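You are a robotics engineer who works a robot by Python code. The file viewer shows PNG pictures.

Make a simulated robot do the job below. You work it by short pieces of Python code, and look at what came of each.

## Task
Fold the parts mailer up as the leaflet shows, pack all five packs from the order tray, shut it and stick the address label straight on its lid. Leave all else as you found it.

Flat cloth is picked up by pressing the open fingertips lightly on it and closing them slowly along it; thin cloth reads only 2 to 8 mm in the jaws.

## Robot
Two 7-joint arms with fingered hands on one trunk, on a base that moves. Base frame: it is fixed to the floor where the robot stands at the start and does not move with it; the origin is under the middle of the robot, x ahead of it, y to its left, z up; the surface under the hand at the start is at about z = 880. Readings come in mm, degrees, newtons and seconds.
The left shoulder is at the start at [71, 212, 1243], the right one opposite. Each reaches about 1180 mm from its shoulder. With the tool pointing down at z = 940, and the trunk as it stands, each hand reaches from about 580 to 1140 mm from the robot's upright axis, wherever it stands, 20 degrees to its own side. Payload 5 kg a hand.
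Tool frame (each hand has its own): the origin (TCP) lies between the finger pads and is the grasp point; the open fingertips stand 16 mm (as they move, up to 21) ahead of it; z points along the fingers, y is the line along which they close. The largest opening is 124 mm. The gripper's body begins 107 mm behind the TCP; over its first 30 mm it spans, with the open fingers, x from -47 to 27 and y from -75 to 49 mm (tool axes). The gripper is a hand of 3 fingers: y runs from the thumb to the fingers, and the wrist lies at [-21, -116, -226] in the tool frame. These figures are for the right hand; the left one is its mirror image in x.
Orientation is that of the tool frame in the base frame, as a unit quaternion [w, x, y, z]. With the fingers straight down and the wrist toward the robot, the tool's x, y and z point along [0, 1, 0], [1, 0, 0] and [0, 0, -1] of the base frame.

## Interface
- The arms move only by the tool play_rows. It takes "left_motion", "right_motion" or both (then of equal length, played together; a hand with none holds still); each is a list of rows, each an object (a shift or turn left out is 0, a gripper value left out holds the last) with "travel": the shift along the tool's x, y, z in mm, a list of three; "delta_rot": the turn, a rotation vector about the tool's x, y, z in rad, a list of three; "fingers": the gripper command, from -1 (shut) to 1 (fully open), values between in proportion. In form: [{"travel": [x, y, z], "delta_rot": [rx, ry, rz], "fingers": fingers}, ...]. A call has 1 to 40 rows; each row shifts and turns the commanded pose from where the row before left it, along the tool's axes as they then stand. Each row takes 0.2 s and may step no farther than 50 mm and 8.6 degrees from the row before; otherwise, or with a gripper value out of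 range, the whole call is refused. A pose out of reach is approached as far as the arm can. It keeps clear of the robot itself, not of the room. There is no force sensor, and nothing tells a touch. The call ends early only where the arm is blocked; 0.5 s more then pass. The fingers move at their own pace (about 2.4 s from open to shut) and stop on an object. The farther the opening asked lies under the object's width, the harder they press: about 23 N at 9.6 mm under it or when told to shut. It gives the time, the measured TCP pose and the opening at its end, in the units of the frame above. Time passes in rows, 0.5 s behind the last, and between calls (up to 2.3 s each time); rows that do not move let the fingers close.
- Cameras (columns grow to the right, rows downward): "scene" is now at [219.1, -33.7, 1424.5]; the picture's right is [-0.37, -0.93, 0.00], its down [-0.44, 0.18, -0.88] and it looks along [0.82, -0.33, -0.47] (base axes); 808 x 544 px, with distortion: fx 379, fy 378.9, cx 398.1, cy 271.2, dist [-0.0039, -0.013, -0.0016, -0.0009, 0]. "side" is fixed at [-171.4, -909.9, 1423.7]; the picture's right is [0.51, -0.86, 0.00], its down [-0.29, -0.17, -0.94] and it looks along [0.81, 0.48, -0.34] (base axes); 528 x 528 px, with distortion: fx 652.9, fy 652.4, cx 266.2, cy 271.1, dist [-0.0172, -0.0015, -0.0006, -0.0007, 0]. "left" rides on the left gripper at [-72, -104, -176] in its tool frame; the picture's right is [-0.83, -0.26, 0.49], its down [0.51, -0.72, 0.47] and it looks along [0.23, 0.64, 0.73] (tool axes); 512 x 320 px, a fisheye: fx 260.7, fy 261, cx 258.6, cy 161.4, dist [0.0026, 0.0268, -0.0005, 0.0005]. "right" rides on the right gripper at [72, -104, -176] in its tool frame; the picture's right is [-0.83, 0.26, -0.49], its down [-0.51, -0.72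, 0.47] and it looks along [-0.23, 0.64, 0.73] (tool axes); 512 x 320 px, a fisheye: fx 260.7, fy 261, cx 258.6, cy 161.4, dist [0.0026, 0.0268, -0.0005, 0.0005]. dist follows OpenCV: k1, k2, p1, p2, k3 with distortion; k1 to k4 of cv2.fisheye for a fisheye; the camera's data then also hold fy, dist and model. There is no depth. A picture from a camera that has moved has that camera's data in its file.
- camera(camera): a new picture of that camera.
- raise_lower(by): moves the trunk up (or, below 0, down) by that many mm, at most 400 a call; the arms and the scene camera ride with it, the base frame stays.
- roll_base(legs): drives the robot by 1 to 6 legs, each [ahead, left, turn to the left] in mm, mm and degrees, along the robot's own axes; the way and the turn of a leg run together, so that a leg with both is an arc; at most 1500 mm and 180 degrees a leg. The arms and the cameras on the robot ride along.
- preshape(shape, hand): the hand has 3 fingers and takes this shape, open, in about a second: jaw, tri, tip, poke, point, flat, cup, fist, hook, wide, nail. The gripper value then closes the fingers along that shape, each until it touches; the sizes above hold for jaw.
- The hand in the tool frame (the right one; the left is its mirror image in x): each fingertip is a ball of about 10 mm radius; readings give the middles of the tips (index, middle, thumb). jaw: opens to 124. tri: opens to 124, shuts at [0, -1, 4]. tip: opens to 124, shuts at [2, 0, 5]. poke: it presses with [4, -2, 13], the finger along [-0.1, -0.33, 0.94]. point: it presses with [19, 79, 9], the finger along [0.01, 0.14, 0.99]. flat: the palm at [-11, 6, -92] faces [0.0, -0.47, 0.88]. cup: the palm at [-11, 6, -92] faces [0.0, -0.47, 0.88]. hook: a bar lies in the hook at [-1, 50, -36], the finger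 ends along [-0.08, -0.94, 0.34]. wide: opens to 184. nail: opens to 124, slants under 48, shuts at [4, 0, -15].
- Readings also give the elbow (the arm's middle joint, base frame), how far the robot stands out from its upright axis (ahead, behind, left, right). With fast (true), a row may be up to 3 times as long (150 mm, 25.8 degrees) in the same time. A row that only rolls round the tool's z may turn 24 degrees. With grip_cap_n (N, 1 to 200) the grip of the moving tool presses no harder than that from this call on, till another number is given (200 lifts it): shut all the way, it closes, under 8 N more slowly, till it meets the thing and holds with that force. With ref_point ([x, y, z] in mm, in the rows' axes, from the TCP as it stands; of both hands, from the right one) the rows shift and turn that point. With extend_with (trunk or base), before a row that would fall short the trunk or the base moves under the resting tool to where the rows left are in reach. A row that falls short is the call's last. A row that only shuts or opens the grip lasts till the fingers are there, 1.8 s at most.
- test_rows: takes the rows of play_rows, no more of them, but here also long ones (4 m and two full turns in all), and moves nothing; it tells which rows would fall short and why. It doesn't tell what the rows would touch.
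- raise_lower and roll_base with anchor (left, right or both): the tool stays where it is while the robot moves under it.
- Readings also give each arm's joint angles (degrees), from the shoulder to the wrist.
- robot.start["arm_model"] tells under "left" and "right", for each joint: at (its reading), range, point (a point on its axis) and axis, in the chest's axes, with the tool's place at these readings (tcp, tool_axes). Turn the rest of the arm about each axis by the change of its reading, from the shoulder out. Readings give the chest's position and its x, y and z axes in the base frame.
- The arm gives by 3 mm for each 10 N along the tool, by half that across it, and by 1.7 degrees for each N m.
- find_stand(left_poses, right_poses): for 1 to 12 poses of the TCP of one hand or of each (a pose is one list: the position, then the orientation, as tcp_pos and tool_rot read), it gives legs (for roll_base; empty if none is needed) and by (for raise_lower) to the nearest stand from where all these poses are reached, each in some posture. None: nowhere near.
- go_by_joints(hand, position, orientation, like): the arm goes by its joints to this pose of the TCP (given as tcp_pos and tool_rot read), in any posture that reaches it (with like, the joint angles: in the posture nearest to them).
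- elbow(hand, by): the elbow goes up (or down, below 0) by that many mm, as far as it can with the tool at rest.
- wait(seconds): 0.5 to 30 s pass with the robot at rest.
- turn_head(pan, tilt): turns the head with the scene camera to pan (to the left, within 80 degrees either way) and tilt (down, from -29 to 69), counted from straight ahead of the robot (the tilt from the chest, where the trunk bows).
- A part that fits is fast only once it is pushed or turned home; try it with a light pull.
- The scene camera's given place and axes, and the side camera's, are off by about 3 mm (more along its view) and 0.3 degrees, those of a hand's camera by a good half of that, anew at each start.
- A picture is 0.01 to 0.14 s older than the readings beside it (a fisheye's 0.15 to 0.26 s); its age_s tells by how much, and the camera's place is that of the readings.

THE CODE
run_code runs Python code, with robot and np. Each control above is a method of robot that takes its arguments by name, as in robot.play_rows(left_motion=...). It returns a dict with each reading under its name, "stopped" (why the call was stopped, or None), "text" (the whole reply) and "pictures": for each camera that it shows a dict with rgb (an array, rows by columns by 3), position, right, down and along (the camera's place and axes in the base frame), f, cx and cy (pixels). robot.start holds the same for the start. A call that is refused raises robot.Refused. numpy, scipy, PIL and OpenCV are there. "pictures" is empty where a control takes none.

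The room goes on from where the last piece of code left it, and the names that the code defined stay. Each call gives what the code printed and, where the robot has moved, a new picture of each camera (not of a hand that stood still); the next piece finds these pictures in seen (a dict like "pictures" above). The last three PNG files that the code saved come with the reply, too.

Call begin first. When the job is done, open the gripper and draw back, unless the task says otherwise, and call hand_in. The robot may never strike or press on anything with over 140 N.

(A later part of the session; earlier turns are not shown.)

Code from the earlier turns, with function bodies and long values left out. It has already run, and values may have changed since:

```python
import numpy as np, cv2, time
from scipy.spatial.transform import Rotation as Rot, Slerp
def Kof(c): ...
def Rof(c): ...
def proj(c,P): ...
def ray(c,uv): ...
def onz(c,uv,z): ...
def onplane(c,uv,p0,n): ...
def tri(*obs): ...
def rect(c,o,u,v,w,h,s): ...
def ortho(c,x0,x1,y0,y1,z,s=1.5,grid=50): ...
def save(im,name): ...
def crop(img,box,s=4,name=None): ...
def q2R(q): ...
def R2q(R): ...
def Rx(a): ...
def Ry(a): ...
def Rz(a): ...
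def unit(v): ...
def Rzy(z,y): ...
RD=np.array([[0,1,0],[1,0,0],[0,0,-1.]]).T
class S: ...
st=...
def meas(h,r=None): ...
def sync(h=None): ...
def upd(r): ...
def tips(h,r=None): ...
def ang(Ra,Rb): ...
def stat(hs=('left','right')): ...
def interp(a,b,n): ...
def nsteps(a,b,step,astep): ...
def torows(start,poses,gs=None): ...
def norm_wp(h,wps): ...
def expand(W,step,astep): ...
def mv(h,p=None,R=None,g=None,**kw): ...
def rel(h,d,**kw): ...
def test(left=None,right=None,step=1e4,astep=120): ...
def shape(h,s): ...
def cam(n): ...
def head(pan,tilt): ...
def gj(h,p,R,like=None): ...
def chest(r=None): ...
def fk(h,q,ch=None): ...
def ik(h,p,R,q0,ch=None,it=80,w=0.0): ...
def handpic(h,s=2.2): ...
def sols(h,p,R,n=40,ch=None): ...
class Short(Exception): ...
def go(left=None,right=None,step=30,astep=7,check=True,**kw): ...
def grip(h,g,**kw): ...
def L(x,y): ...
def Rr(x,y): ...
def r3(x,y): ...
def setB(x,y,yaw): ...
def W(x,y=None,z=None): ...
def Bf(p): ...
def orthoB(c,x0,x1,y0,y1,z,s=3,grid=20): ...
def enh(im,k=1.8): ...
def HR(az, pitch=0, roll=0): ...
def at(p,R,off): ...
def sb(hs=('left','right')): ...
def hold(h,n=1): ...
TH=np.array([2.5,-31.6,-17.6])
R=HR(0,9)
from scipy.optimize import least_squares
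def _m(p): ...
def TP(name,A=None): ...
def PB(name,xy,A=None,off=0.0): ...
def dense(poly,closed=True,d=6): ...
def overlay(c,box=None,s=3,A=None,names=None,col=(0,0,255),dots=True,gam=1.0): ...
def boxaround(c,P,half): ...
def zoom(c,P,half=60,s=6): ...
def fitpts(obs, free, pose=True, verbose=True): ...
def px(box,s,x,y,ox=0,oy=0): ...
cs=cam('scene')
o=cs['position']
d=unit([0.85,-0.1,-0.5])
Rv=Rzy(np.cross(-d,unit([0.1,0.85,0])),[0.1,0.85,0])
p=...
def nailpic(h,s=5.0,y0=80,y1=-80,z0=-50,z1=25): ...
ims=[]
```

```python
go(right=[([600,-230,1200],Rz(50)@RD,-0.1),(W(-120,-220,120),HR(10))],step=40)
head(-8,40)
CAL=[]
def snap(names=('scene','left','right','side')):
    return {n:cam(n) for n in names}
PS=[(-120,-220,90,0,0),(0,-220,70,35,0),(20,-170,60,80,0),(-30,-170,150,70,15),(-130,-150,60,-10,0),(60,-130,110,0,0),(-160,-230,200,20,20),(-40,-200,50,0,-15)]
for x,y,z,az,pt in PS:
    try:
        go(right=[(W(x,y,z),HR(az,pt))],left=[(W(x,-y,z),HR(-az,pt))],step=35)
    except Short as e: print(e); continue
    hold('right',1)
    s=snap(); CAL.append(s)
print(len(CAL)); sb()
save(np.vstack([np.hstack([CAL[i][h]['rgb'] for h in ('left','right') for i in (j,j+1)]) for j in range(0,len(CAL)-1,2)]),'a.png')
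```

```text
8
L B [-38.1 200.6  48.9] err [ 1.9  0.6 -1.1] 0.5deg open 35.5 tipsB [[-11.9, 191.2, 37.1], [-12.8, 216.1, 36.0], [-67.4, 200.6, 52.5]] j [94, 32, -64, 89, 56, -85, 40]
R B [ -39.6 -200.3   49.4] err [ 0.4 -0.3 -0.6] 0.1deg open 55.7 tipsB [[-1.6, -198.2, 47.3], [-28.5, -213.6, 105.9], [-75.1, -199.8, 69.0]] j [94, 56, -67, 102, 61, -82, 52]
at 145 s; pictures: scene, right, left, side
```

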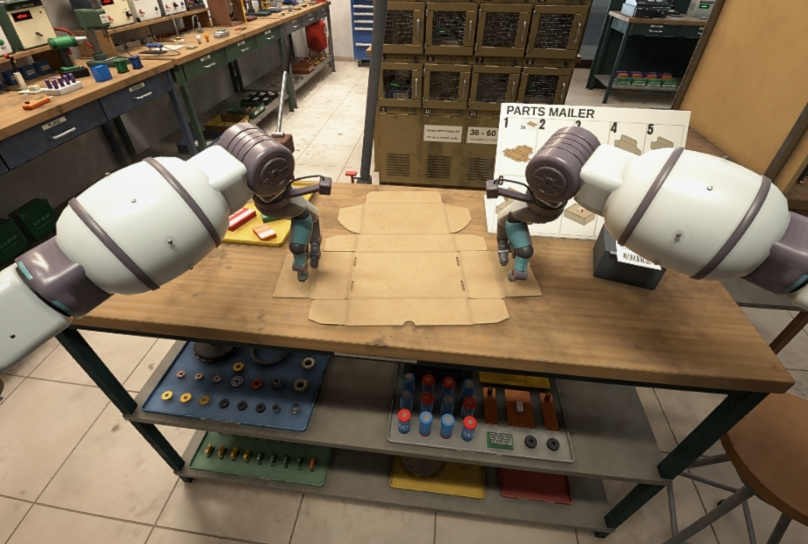

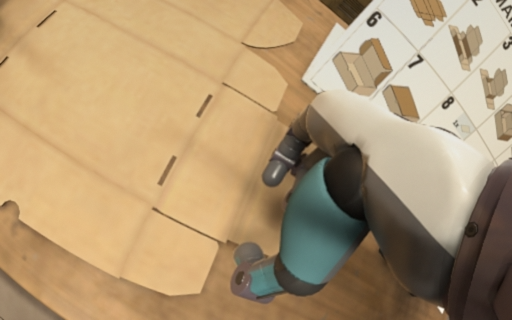

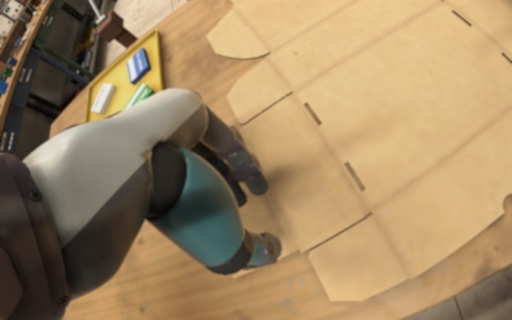

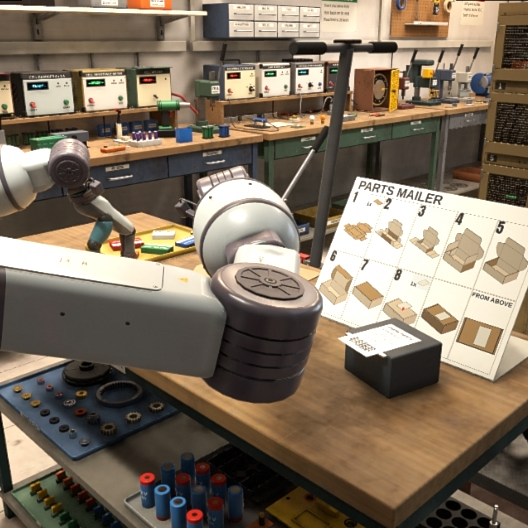

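```python
setB(823.5+5,-115.6-3,-7.6)
views=[(n,s[n]) for s in CAL for n in ('left','right')]+[('scene',CAL[i]['scene']) for i in (0,1,3,6)]
FP=[(sx*41,sy*114.2) for sx in (1,-1) for sy in (1,-1)]+[(-143,0)]
for sy in (1,-1):
    FP+=[(x,sy*y) for x,y in [(-71,272),(71,272),(-78,192),(78,192),(-132,189),(132,189),(151,114),(217,171),(272,171),(296,108),(361,98),(-78,120),(78,120)]]
FP=np.array(FP,float); sc=2
def patch(c,xy,r):
    o=W(xy[0]+r,xy[1]+r,2); im=rect(c,o,st.BR@[0,-1,0],st.BR@[-1,0,0],2*r,2*r,sc).astype(np.float32)
    uv=proj(c,W(np.array([[xy[0]+a*r*.6,xy[1]+b*r*.6,2] for a in (1,-1) for b in (1,-1)]))); h,w=c['rgb'].shape[:2]
    ok=(uv>2).all() and (uv[:,0]<w-2).all() and (uv[:,1]<h-2).all()
    g=im.mean(2); return cv2.GaussianBlur(g,(0,0),1.5),ok,im
from collections import defaultdict
def woodish(im):
    r,g,b=im[...,0],im[...,1],im[...,2]; return ((r>g*1.08)&(g>b*1.15)).mean()
obs=[]
for j,xy in enumerate(FP):
    cand=[]
    for i,(n,c) in enumerate(views):
        g,ok,im=patch(c,xy,18)
        if ok and woodish(im)>0.96:
            d=W(xy[0],xy[1],2)-c['position']; res=np.linalg.norm(d)**2/abs(d[2])/c['f']; cand.append((res,i))
    if len(cand)<3: continue
    cand.sort(); ref=cand[0][1]; T=patch(views[ref][1],xy,20)[0]
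    for res,i in cand:
        if res>3.6: continue
        c=views[i][1]; G=patch(c,xy,32)[0]; m=cv2.matchTemplate(G,T,cv2.TM_CCOEFF_NORMED); _,mx,_,(a,b)=cv2.minMaxLoc(m)
        if mx<0.8 or a in (0,m.shape[1]-1) or b in (0,m.shape[0]-1): continue
        da=0.5*(m[b,a-1]-m[b,a+1])/(m[b,a-1]-2*m[b,a]+m[b,a+1]); db=0.5*(m[b-1,a]-m[b+1,a])/(m[b-1,a]-2*m[b,a]+m[b+1,a])
        obs.append((i,j,proj(c,W(xy[0]-((b+db)/sc-12),xy[1]-((a+da)/sc-12),2))))
print(len(obs),np.bincount([o[0] for o in obs]),np.bincount([o[1] for o in obs]))
def corr(c,d):
    R=Rof(c); R2=Rot.from_rotvec(np.radians(d[3:])).as_matrix()@R
    return {**c,'position':c['position']+R.T@d[:3],'right':R2[0],'down':R2[1],'along':R2[2]}
NM=['left','right','scene']; nv=len(views); P3=W(np.c_[FP,np.full(len(FP),2.)])
byv=defaultdict(list)
for i,j,uv in obs: byv[i].append((j,uv))
def resid(x,sep=False):
    m=x[:18].reshape(3,6); pv=x[18:18+6*nv].reshape(nv,6); pp=x[18+6*nv:].reshape(-1,3); out=[]
    for i,l in byv.items():
        n,c=views[i]; c=corr(c,m[NM.index(n)]+pv[i]); js=[a for a,b in l]
        out.append((proj(c,P3[js]+pp[js])-np.array([b for a,b in l])).ravel()/0.6)
    e=np.concatenate(out)
    if sep: return e*0.6
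    sg=np.array([[2]*3+[.2]*3,[2]*3+[.2]*3,[3,3,5]+[.3]*3])
    return np.r_[e,(m/sg).ravel(),(pv/np.array([.6]*3+[.15]*3)).ravel(),(pp/np.array([15,15,1.5])).ravel()]
x0=np.zeros(18+6*nv+3*len(FP)); r=least_squares(resid,x0,loss='soft_l1',f_scale=2,max_nfev=25)
print(np.round(r.x[:18].reshape(3,6),2).tolist()); print('rms',resid(r.x,True).std()); pv=r.x[18:18+6*nv].reshape(nv,6); print(np.round(pv.std(0),2).tolist())
pp=r.x[18+6*nv:].reshape(-1,3); print(Bf(P3+pp)[:,2])
MOUNT={n:r.x[6*k:6*k+6].copy() for k,n in enumerate(NM)}
```

```text
200 [11 11 11 13 10  9  9  7  8 10 13 13  8  8 10 11  8 10 10 10] [12 12 17 16 16  1  1 10  1 10  1  6  4  4  2  1 15 10  3  1 10  1 10  5  6  3  1  2  1 15  3]
[[2.25, 2.14, 0.42, 0.01, -0.19, 0.09], [0.93, 0.33, 1.21, 0.04, -0.09, 0.02], [-0.04, 0.73, -2.55, 0.1, -0.05, 0.16]]
rms 0.19247054082058035
[0.19, 0.31, 0.39, 0.06, 0.04, 0.06]
[2.  1.9 2.  2.  3.4 2.  2.  1.5 2.  3.1 2.  3.1 2.5 2.7 1.8 1.9 1.6 1.6 2.  2.  2.1 2.  3.5 2.2 1.7 2.3 2.  2.  2.  1.7 2.2]
at 145 s; pictures: none, as the robot has not moved
```

```python
lib8 = r'''
def corr(c,d):
    R=Rof(c); R2=Rot.from_rotvec(np.radians(d[3:])).as_matrix()@R
    return {**c,'position':c['position']+R.T@d[:3],'right':R2[0],'down':R2[1],'along':R2[2]}
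def cam(n):
    c=robot.camera(camera=n)['pictures'][n]
    return corr(c,MOUNT[n]) if n in MOUNT else c
def snap(names=('scene','left','right')): return {n:cam(n) for n in names}
def slotfit(cs,which=None,r=(30,14),verbose=True):
    A=[];Bq=[]
    for k,c in enumerate(cs):
        for sx in (1,-1):
            for sy in (1,-1):
                if which is not None and (sx,sy) not in which[k]: continue
                s=3; im=rect(c,W(sx*41+r[0],sy*114.2+r[1],1.8),st.BR@[0,-1,0],st.BR@[-1,0,0],2*r[1],2*r[0],s).astype(np.float32)
                R_,G_,B_=im[...,0],im[...,1],im[...,2]
                if ((R_>G_*1.06)&(G_>B_*1.12)).mean()<0.9: continue
                g=im.mean(2); T=np.ones((40*s,13*s),np.float32); T[4*s:36*s,int(4.3*s):int(8.7*s)]=0; T=cv2.GaussianBlur(T,(0,0),s*1.0)
                m=cv2.matchTemplate(g,T,cv2.TM_CCOEFF_NORMED); _,mx,_,(a,b)=cv2.minMaxLoc(m)
                if mx<0.7: continue
                p=np.array([sx*41+r[0]-(b+20*s-.5)/s,sy*114.2+r[1]-(a+6.5*s-.5)/s]); A.append(p); Bq.append([sx*41,sy*114.2])
    A=np.array(A);Bq=np.array(Bq)
    if len(A)<2: print('too few slots',A); return
    a,b=A-A.mean(0),Bq-Bq.mean(0); th=np.degrees(np.arctan2((b[:,0]*a[:,1]-b[:,1]*a[:,0]).sum(),(a*b).sum()))
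    t=A.mean(0)-Rz(th)[:2,:2]@Bq.mean(0); res=A-(Bq@Rz(th)[:2,:2].T+t); p=W(t[0],t[1],0); setB(p[0],p[1],st.Byaw+th)
    if verbose: print('slots',len(A),'shift',t,round(th,2),'-> B',st.Bp[:2],round(st.Byaw,2),'max res',np.abs(res).max(0))
'''
open('lib8.py','w').write(lib8); exec(lib8)
vs=[corr(c,MOUNT[n]) for n,c in views]
slotfit(vs[:16]); slotfit(vs[:16])
s=snap()
save(np.hstack([overlay(s['left'],(200,0,512,320),3),overlay(s['right'],(0,0,312,320),3)]),'a.png')
save(overlay(s['scene'],(250,170,570,350),5),'b.png')
```

```text
slots 54 shift [-0.5  2.2] 0.32 -> B [ 828.3 -116.4] -7.28 max res [3.3 2.7]
slots 54 shift [-0. -0.] -0.01 -> B [ 828.3 -116.4] -7.29 max res [3.1 2.6]
at 145 s; pictures: a.png, b.png
```

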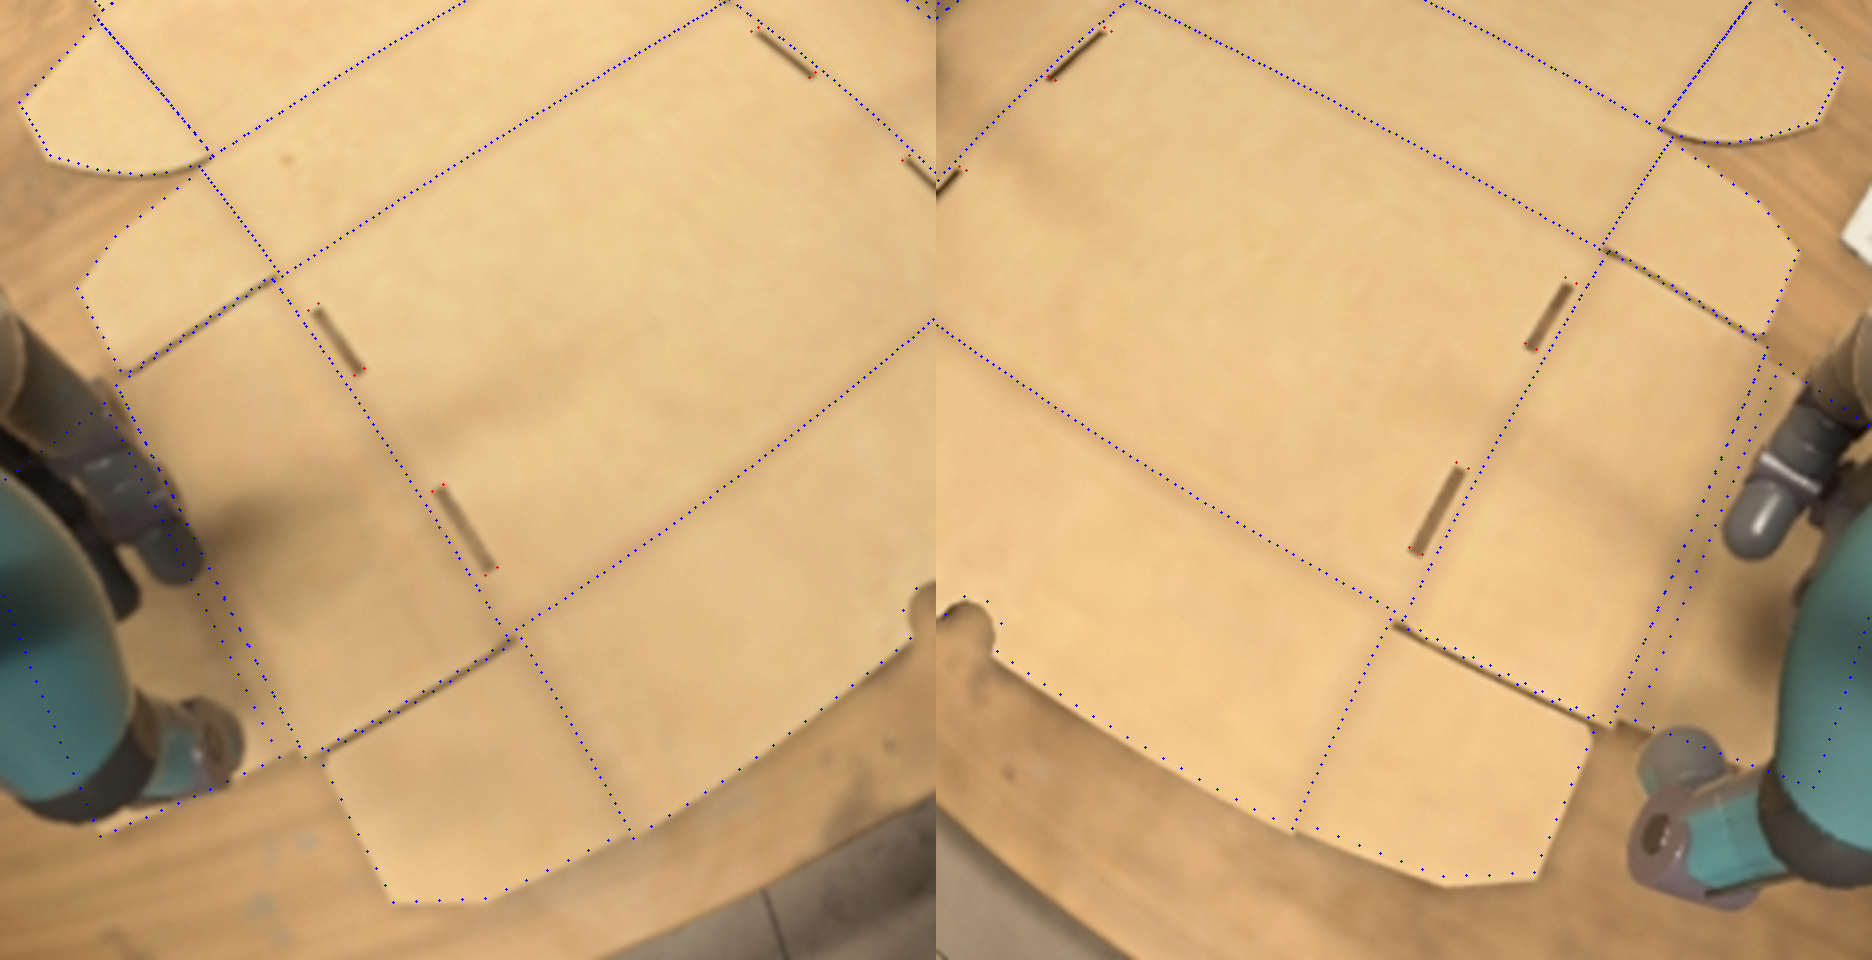

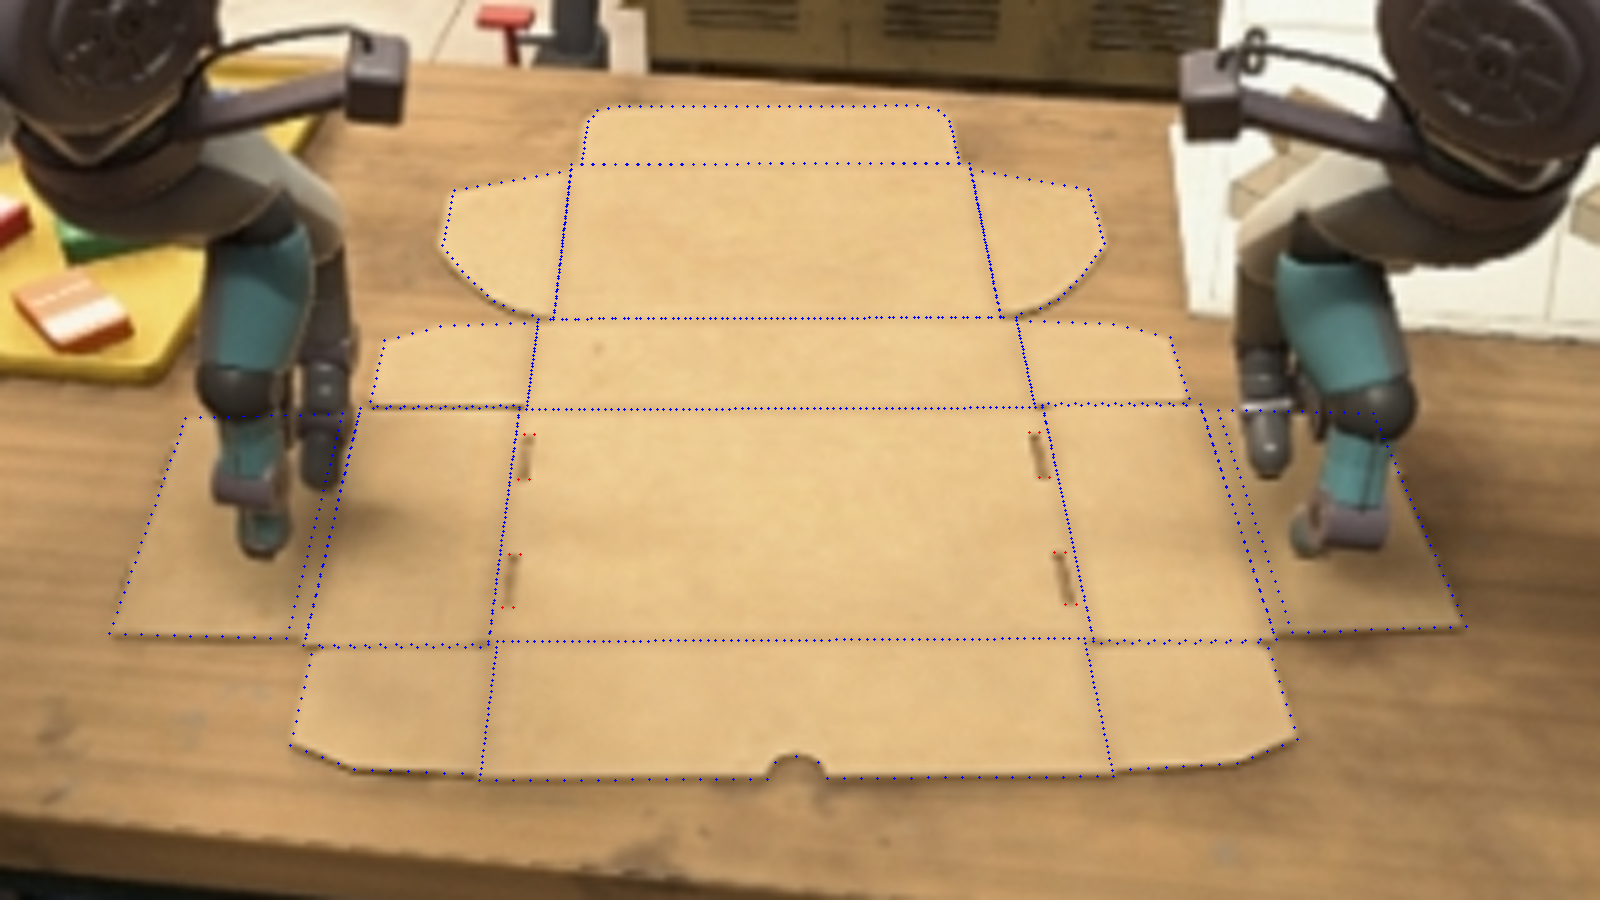

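```python
R=HR(0,12); TH=np.array([2.3,-39.4,-9.7])
go(left=[(W(10,55,60),HR(-75),0.35)],right=[(at(W(-165,-70,60),R,TH),R)])
grip('left',0.35)
mv('left',W(10,55,24)); mv('left',W(10,55,13),step=5); sb('left')
mv('right',at(W(-167,-70,17),R,TH)); sb('right')
mv('right',at(W(-167,-70,9.5),R,TH),step=3); sb('right')
ims=[]
for x in [-160,-156,-152]:
    mv('right',at(W(x,-70,9.5),R,TH),step=3); sb('right')
    cl=cam('left'); cr=cam('right')
    ims.append(np.vstack([zoom(cl,W(-155,-55,10),50,5),zoom(cr,W(-155,-55,10),50,5)]))
save(np.hstack(ims),'a.png')
```

```text
L B [10.9 55.  19. ] err [0.9 0.  6. ] 0.4deg open 85.9 tipsB [[15.7, 3.7, 14.2], [38.0, 10.4, 14.4], [-2.5, 106.1, 13.8]] j [93, 17, -60, 67, 85, -71, -43]
R B [-126.5  -73.2   15.2] err [-0.1 -0.9 -0.5] 0.4deg open 55.7 tipsB [[-91.6, -71.3, 30.4], [-141.9, -86.4, 70.7], [-167.0, -72.5, 16.8]] j [84, 53, -74, 125, 21, -82, 79]
R B [-126.1  -72.3   10.2] err [0.3 0.  2. ] 0.4deg open 55.7 tipsB [[-91.2, -70.4, 25.4], [-141.6, -85.5, 65.7], [-166.6, -71.5, 11.8]] j [84, 53, -74, 125, 21, -81, 79]
R B [-118.9  -72.1    9.5] err [0.6 0.2 1.3] 0.4deg open 55.3 tipsB [[-83.9, -70.1, 24.7], [-134.2, -85.4, 65.1], [-158.6, -70.9, 11.2]] j [84, 52, -73, 124, 21, -81, 78]
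R B [-115.7  -71.    10.7] err [-0.2  1.3  2.5] 0.4deg open 55.5 tipsB [[-80.7, -69.2, 25.9], [-131.0, -84.3, 66.2], [-156.3, -70.3, 12.9]] j [84, 52, -73, 123, 21, -80, 78]
R B [-111.9  -72.1    9.8] err [-0.5  0.2  1.6] 0.5deg open 55.5 tipsB [[-76.9, -70.2, 24.9], [-127.2, -85.4, 65.4], [-152.6, -69.8, 11.9]] j [84, 52, -73, 123, 22, -80, 78]
at 155 s; pictures: scene, right, left, side, a.png
```

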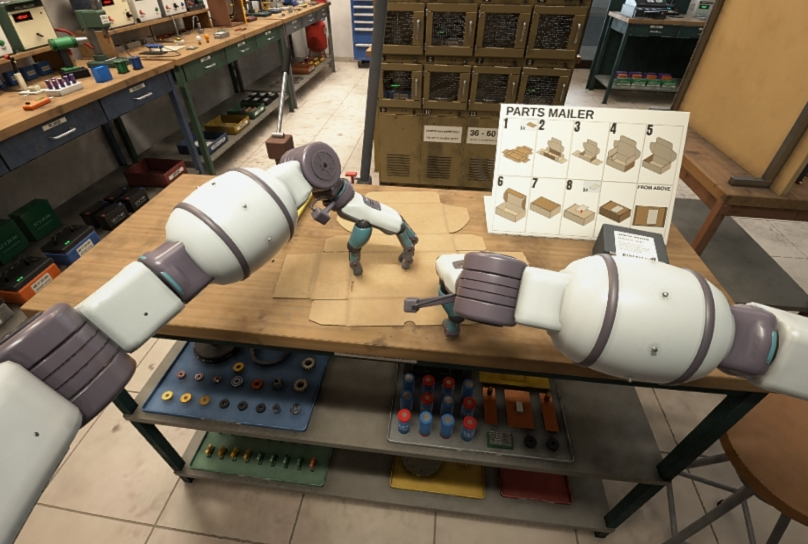

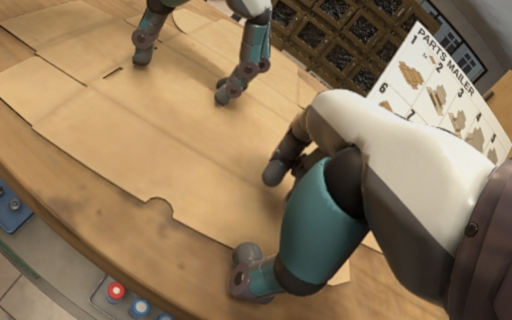

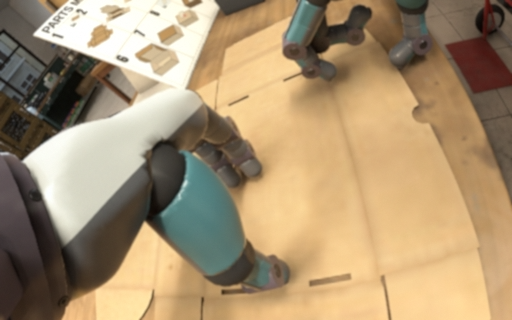

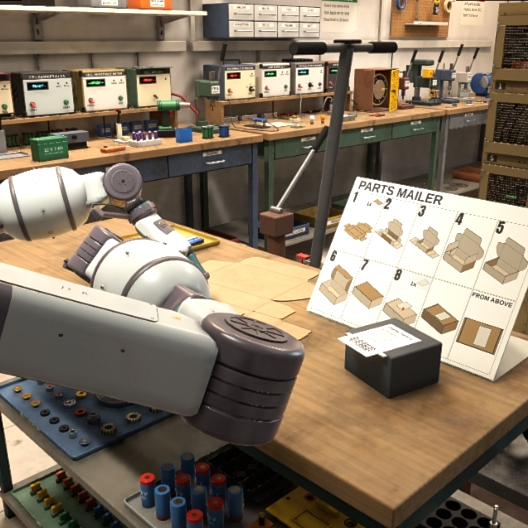

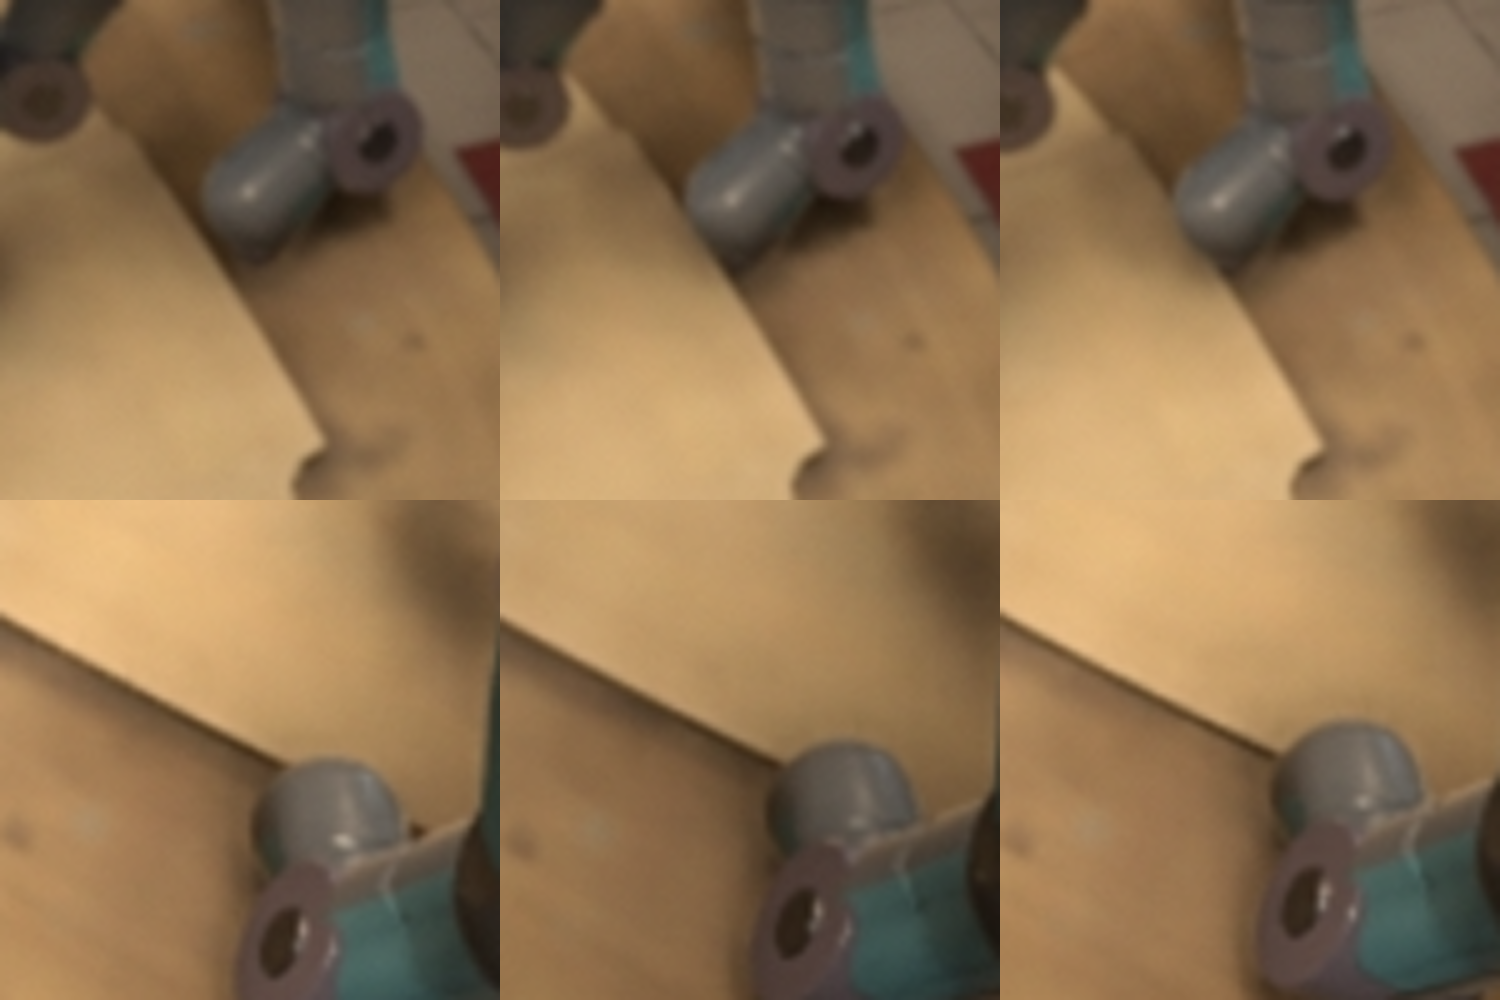

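```python
mv('right',at(W(-150,-70,9.5),R,TH),step=2); sb('right')
ims=[]
for x,z in [(-150,15),(-149,22),(-146,32)]:
    mv('right',at(W(x,-70,z),R,TH),step=2); sb('right')
    cl=cam('left'); cr=cam('right')
    ims.append(np.vstack([zoom(cl,W(-150,-45,10),60,4),zoom(cr,W(-150,-45,10),60,4)]))
save(np.hstack(ims),'a.png')
```

```text
R B [-109.5  -72.7   10. ] err [-0.1 -0.4  1.8] 0.5deg open 55.5 tipsB [[-74.5, -70.8, 25.1], [-124.8, -86.0, 65.6], [-150.2, -70.4, 12.1]] j [84, 52, -73, 123, 22, -80, 78]
R B [-107.2  -71.1   15. ] err [2.2 1.2 1.3] 0.2deg open 55.5 tipsB [[-72.3, -69.2, 30.4], [-122.9, -84.4, 70.5], [-147.9, -68.8, 16.8]] j [85, 52, -73, 123, 22, -80, 78]
R B [-107.5  -71.8   21.5] err [0.9 0.5 0.8] 0.3deg open 55.5 tipsB [[-72.6, -69.9, 36.8], [-123.0, -85.1, 77.0], [-146.6, -69.1, 23.4]] j [86, 52, -73, 123, 23, -81, 78]
R B [-105.4  -72.2   31.3] err [0.1 0.1 0.6] 0.2deg open 55.5 tipsB [[-70.5, -70.4, 46.7], [-121.0, -85.5, 86.8], [-144.5, -69.5, 33.0]] j [86, 52, -72, 123, 24, -81, 77]
at 159 s; pictures: scene, right, side, a.png
```

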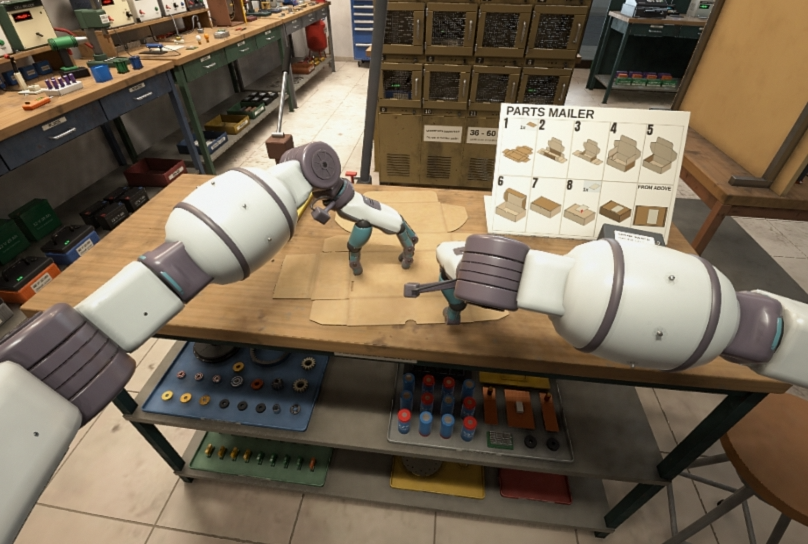

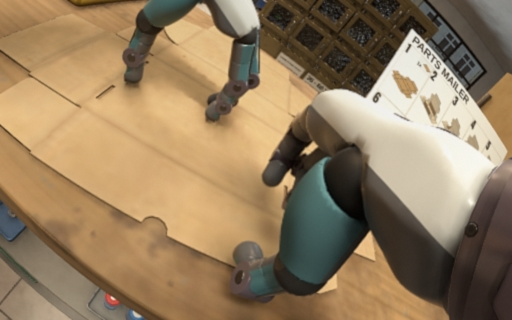

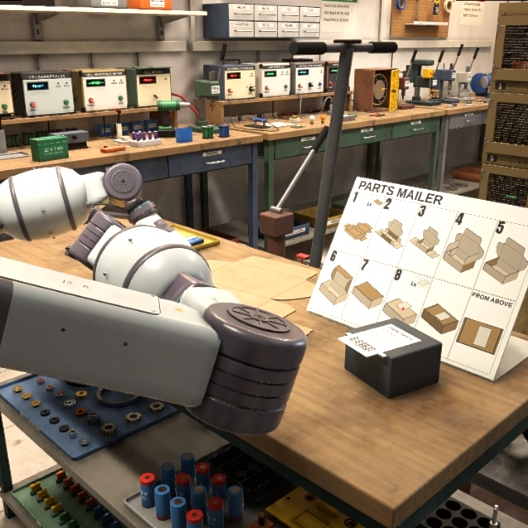

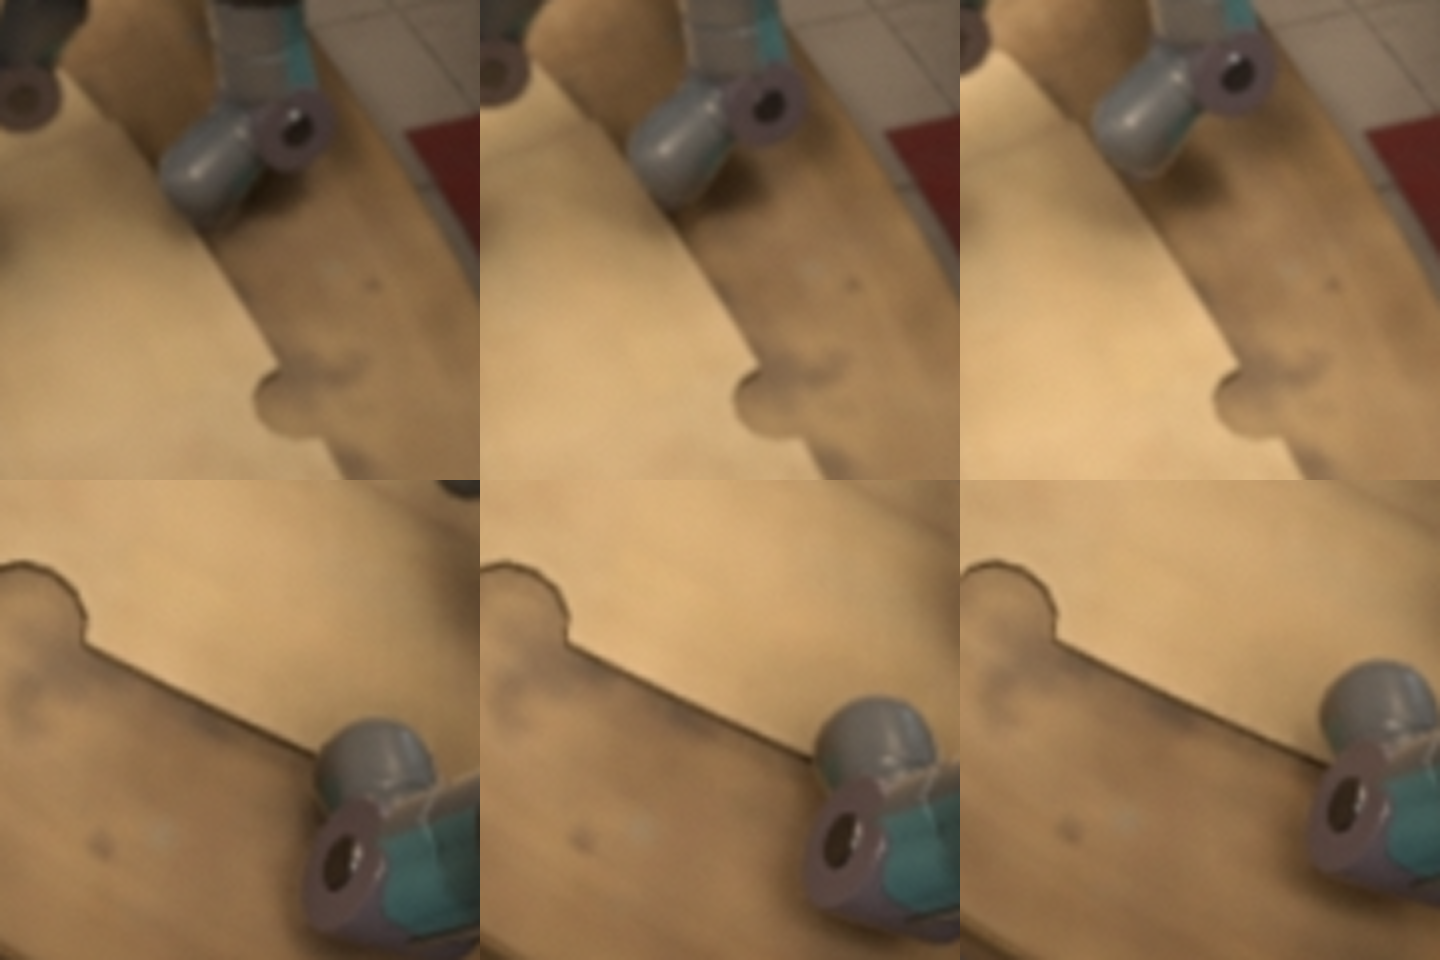

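```python
mv('right',W(-110,-200,110),HR(0))
s=snap(); slotfit([s['left'],s['right']])
save(orthoB(s['right'],-300,100,-200,300,0,2.5),'a.png')
save(orthoB(CAL[3]['scene'] and corr(CAL[3]['scene'],MOUNT['scene']),-400,550,-800,700,0,1.2,50),'b.png')
```

```text
slots 7 shift [5.9 2. ] 1.36 -> B [ 834.4 -115.1] -5.93 max res [1.2 0.8]
at 161 s; pictures: scene, right, side, a.png, b.png
```

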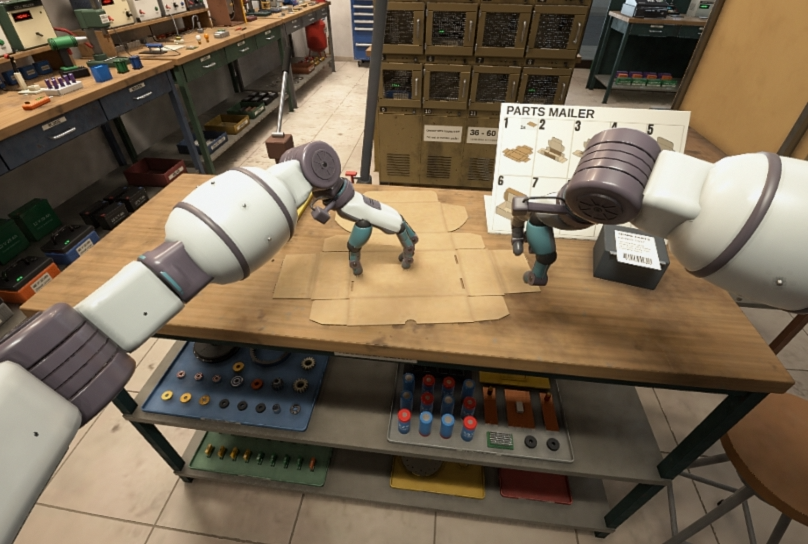

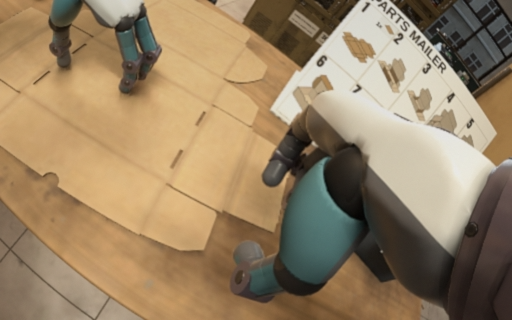

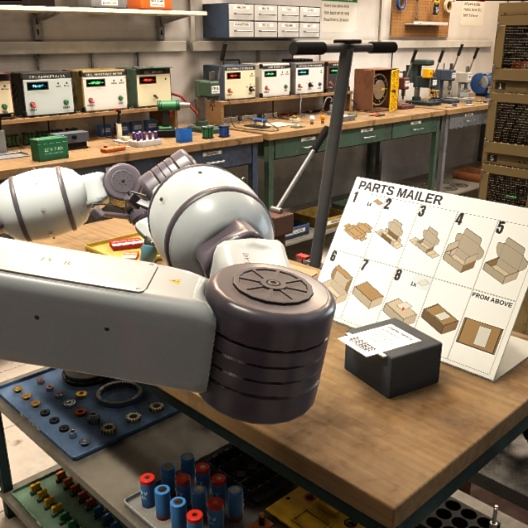

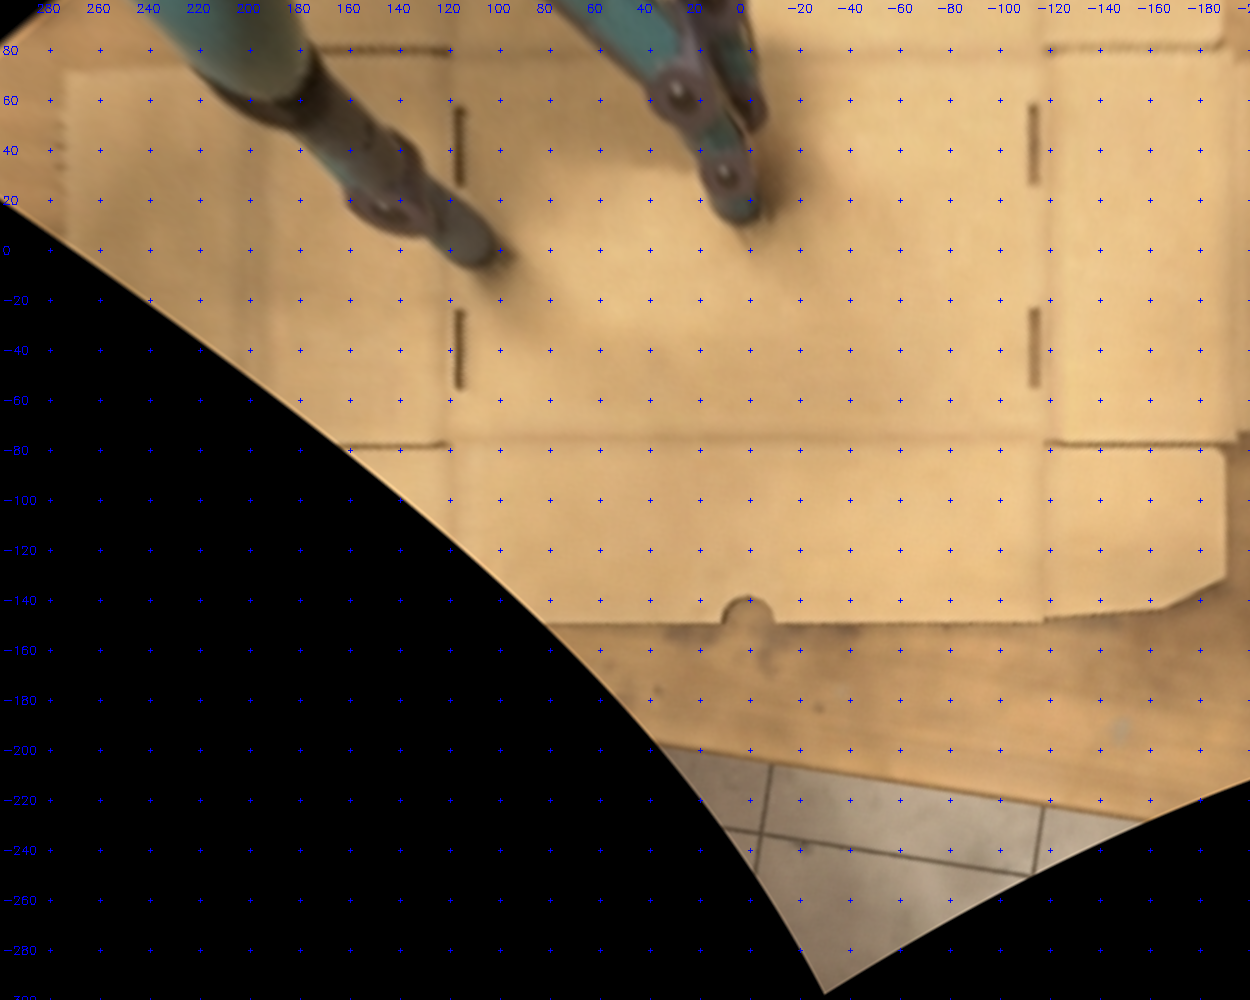

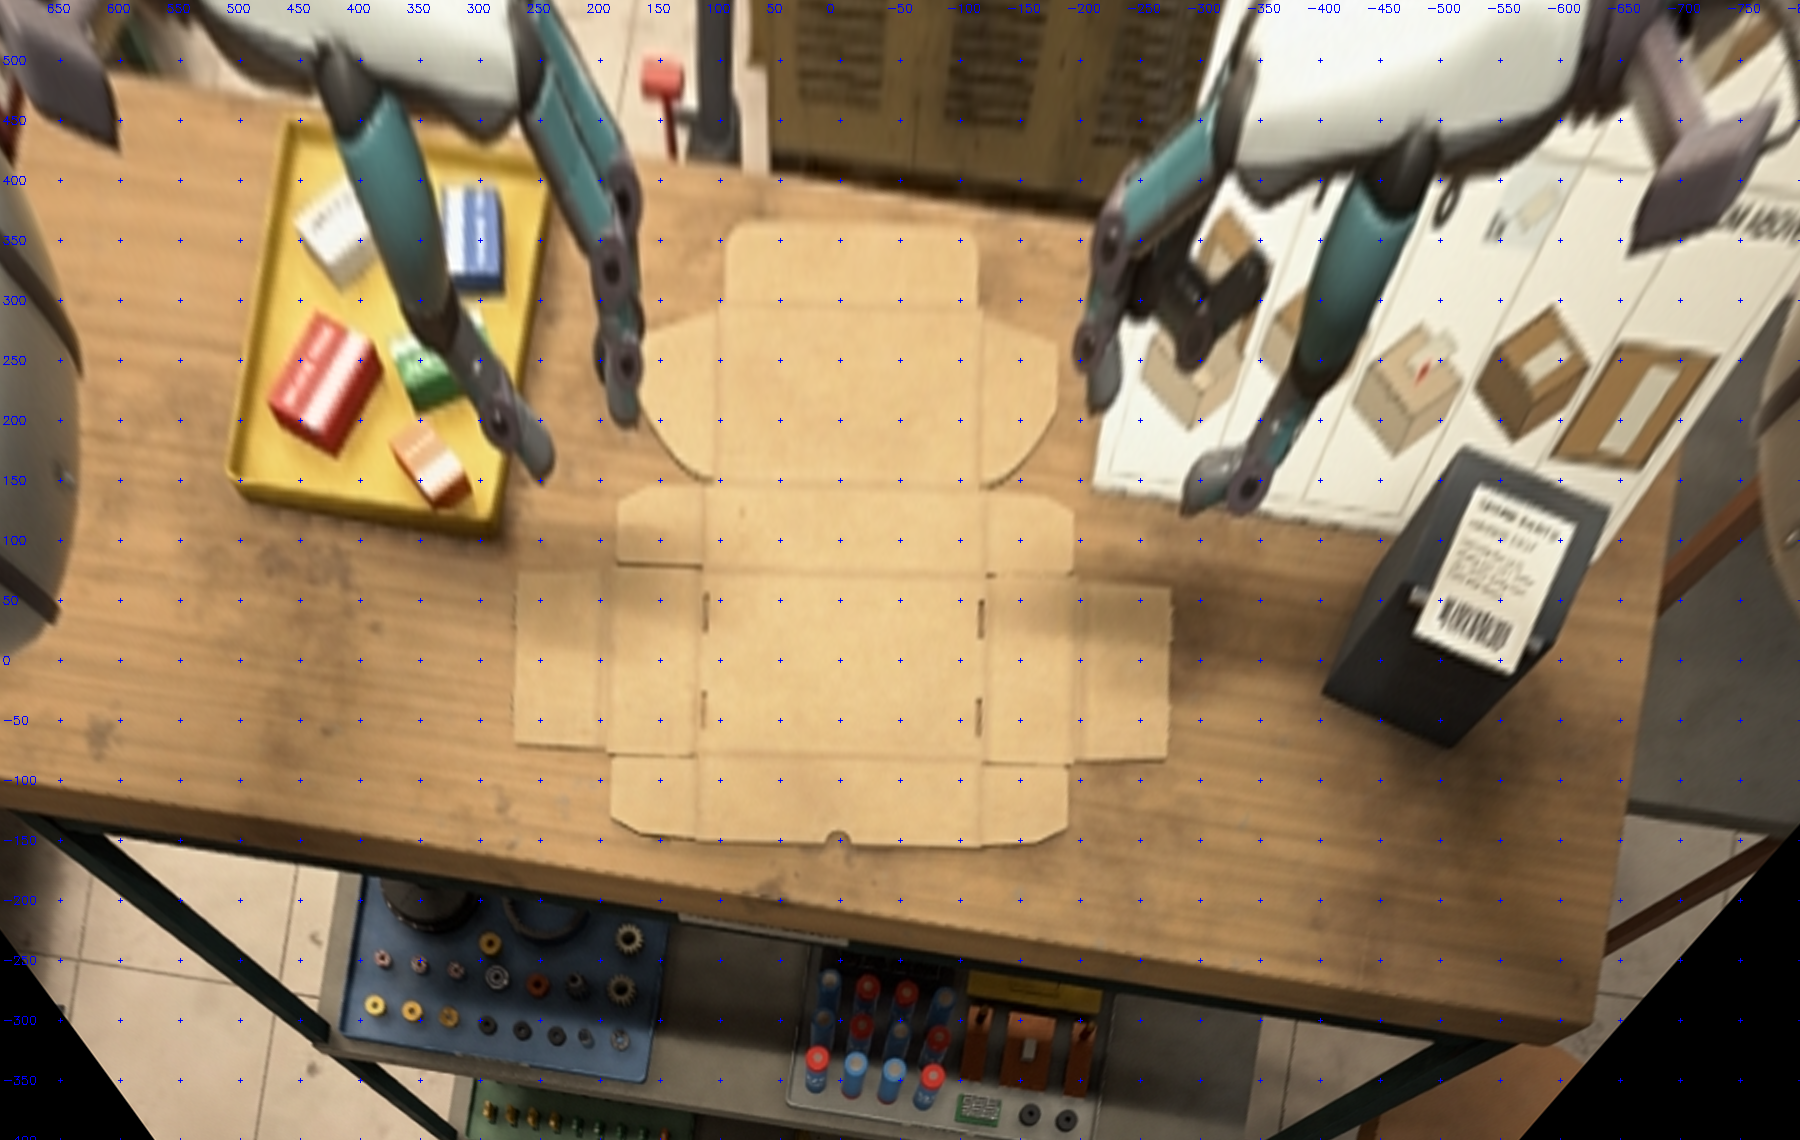

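```python
TE=W(-202.8,0,0); TYAW=-14.87; TR=Rz(TYAW); print(TE)
def T(x,y,z): return TE+TR@np.array([x,y,z],float)
def Tf(p): return (np.array(p,float)-TE)@TR
mv('left',W(5,55,60)); go(left=[(W(0,200,140),HR(-30))],right=[(W(-50,-220,140),HR(20))])
def baseto(p,yaw,**kw):
    x,y,h=st.last['robot x, y, heading']; d=Rz(h).T@np.array([p[0]-x,p[1]-y,0])
    dt=yaw-h; legs=[]
    if np.hypot(d[0],d[1])>3: legs.append([float(d[0]),float(d[1]),0])
    if abs(dt)>0.3: legs.append([0,0,float(dt)])
    r=upd(robot.roll_base(legs=legs,**kw)); sync(); print(legs,r['robot x, y, heading']); return r
baseto(T(35-810,0,0),TYAW); sb()
head(0,40)
s=snap(); save(overlay(s['scene'],(250,150,570,330),4),'a.png')
```

```text
[632.7 -94.2 880. ]
STOPPED: stopped in leg 1: the robot was blocked (the scanner: something stands in the base's way); the commanded pose is now the measured one
[[-114.86217743387931, 104.38641297272825, 0], [0, 0, -14.87]] [-40.4, 41.6, -0.1]
L B [-45.5 234.2 141.7] err [0. 0. 0.] 0.0deg open 84.3 tipsB [[-6.0, 200.9, 136.8], [6.6, 222.1, 137.8], [-91.7, 260.0, 137.4]] j [96, 34, -58, 89, 65, -72, 12]
R B [ -94.  -185.   139.2] err [0. 0. 0.] 0.0deg open 55.5 tipsB [[-59.5, -170.5, 146.9], [-92.9, -198.9, 196.7], [-130.5, -195.3, 149.1]] j [96, 64, -63, 107, 67, -67, 28]
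at 169 s; pictures: scene, right, left, side, a.png
```

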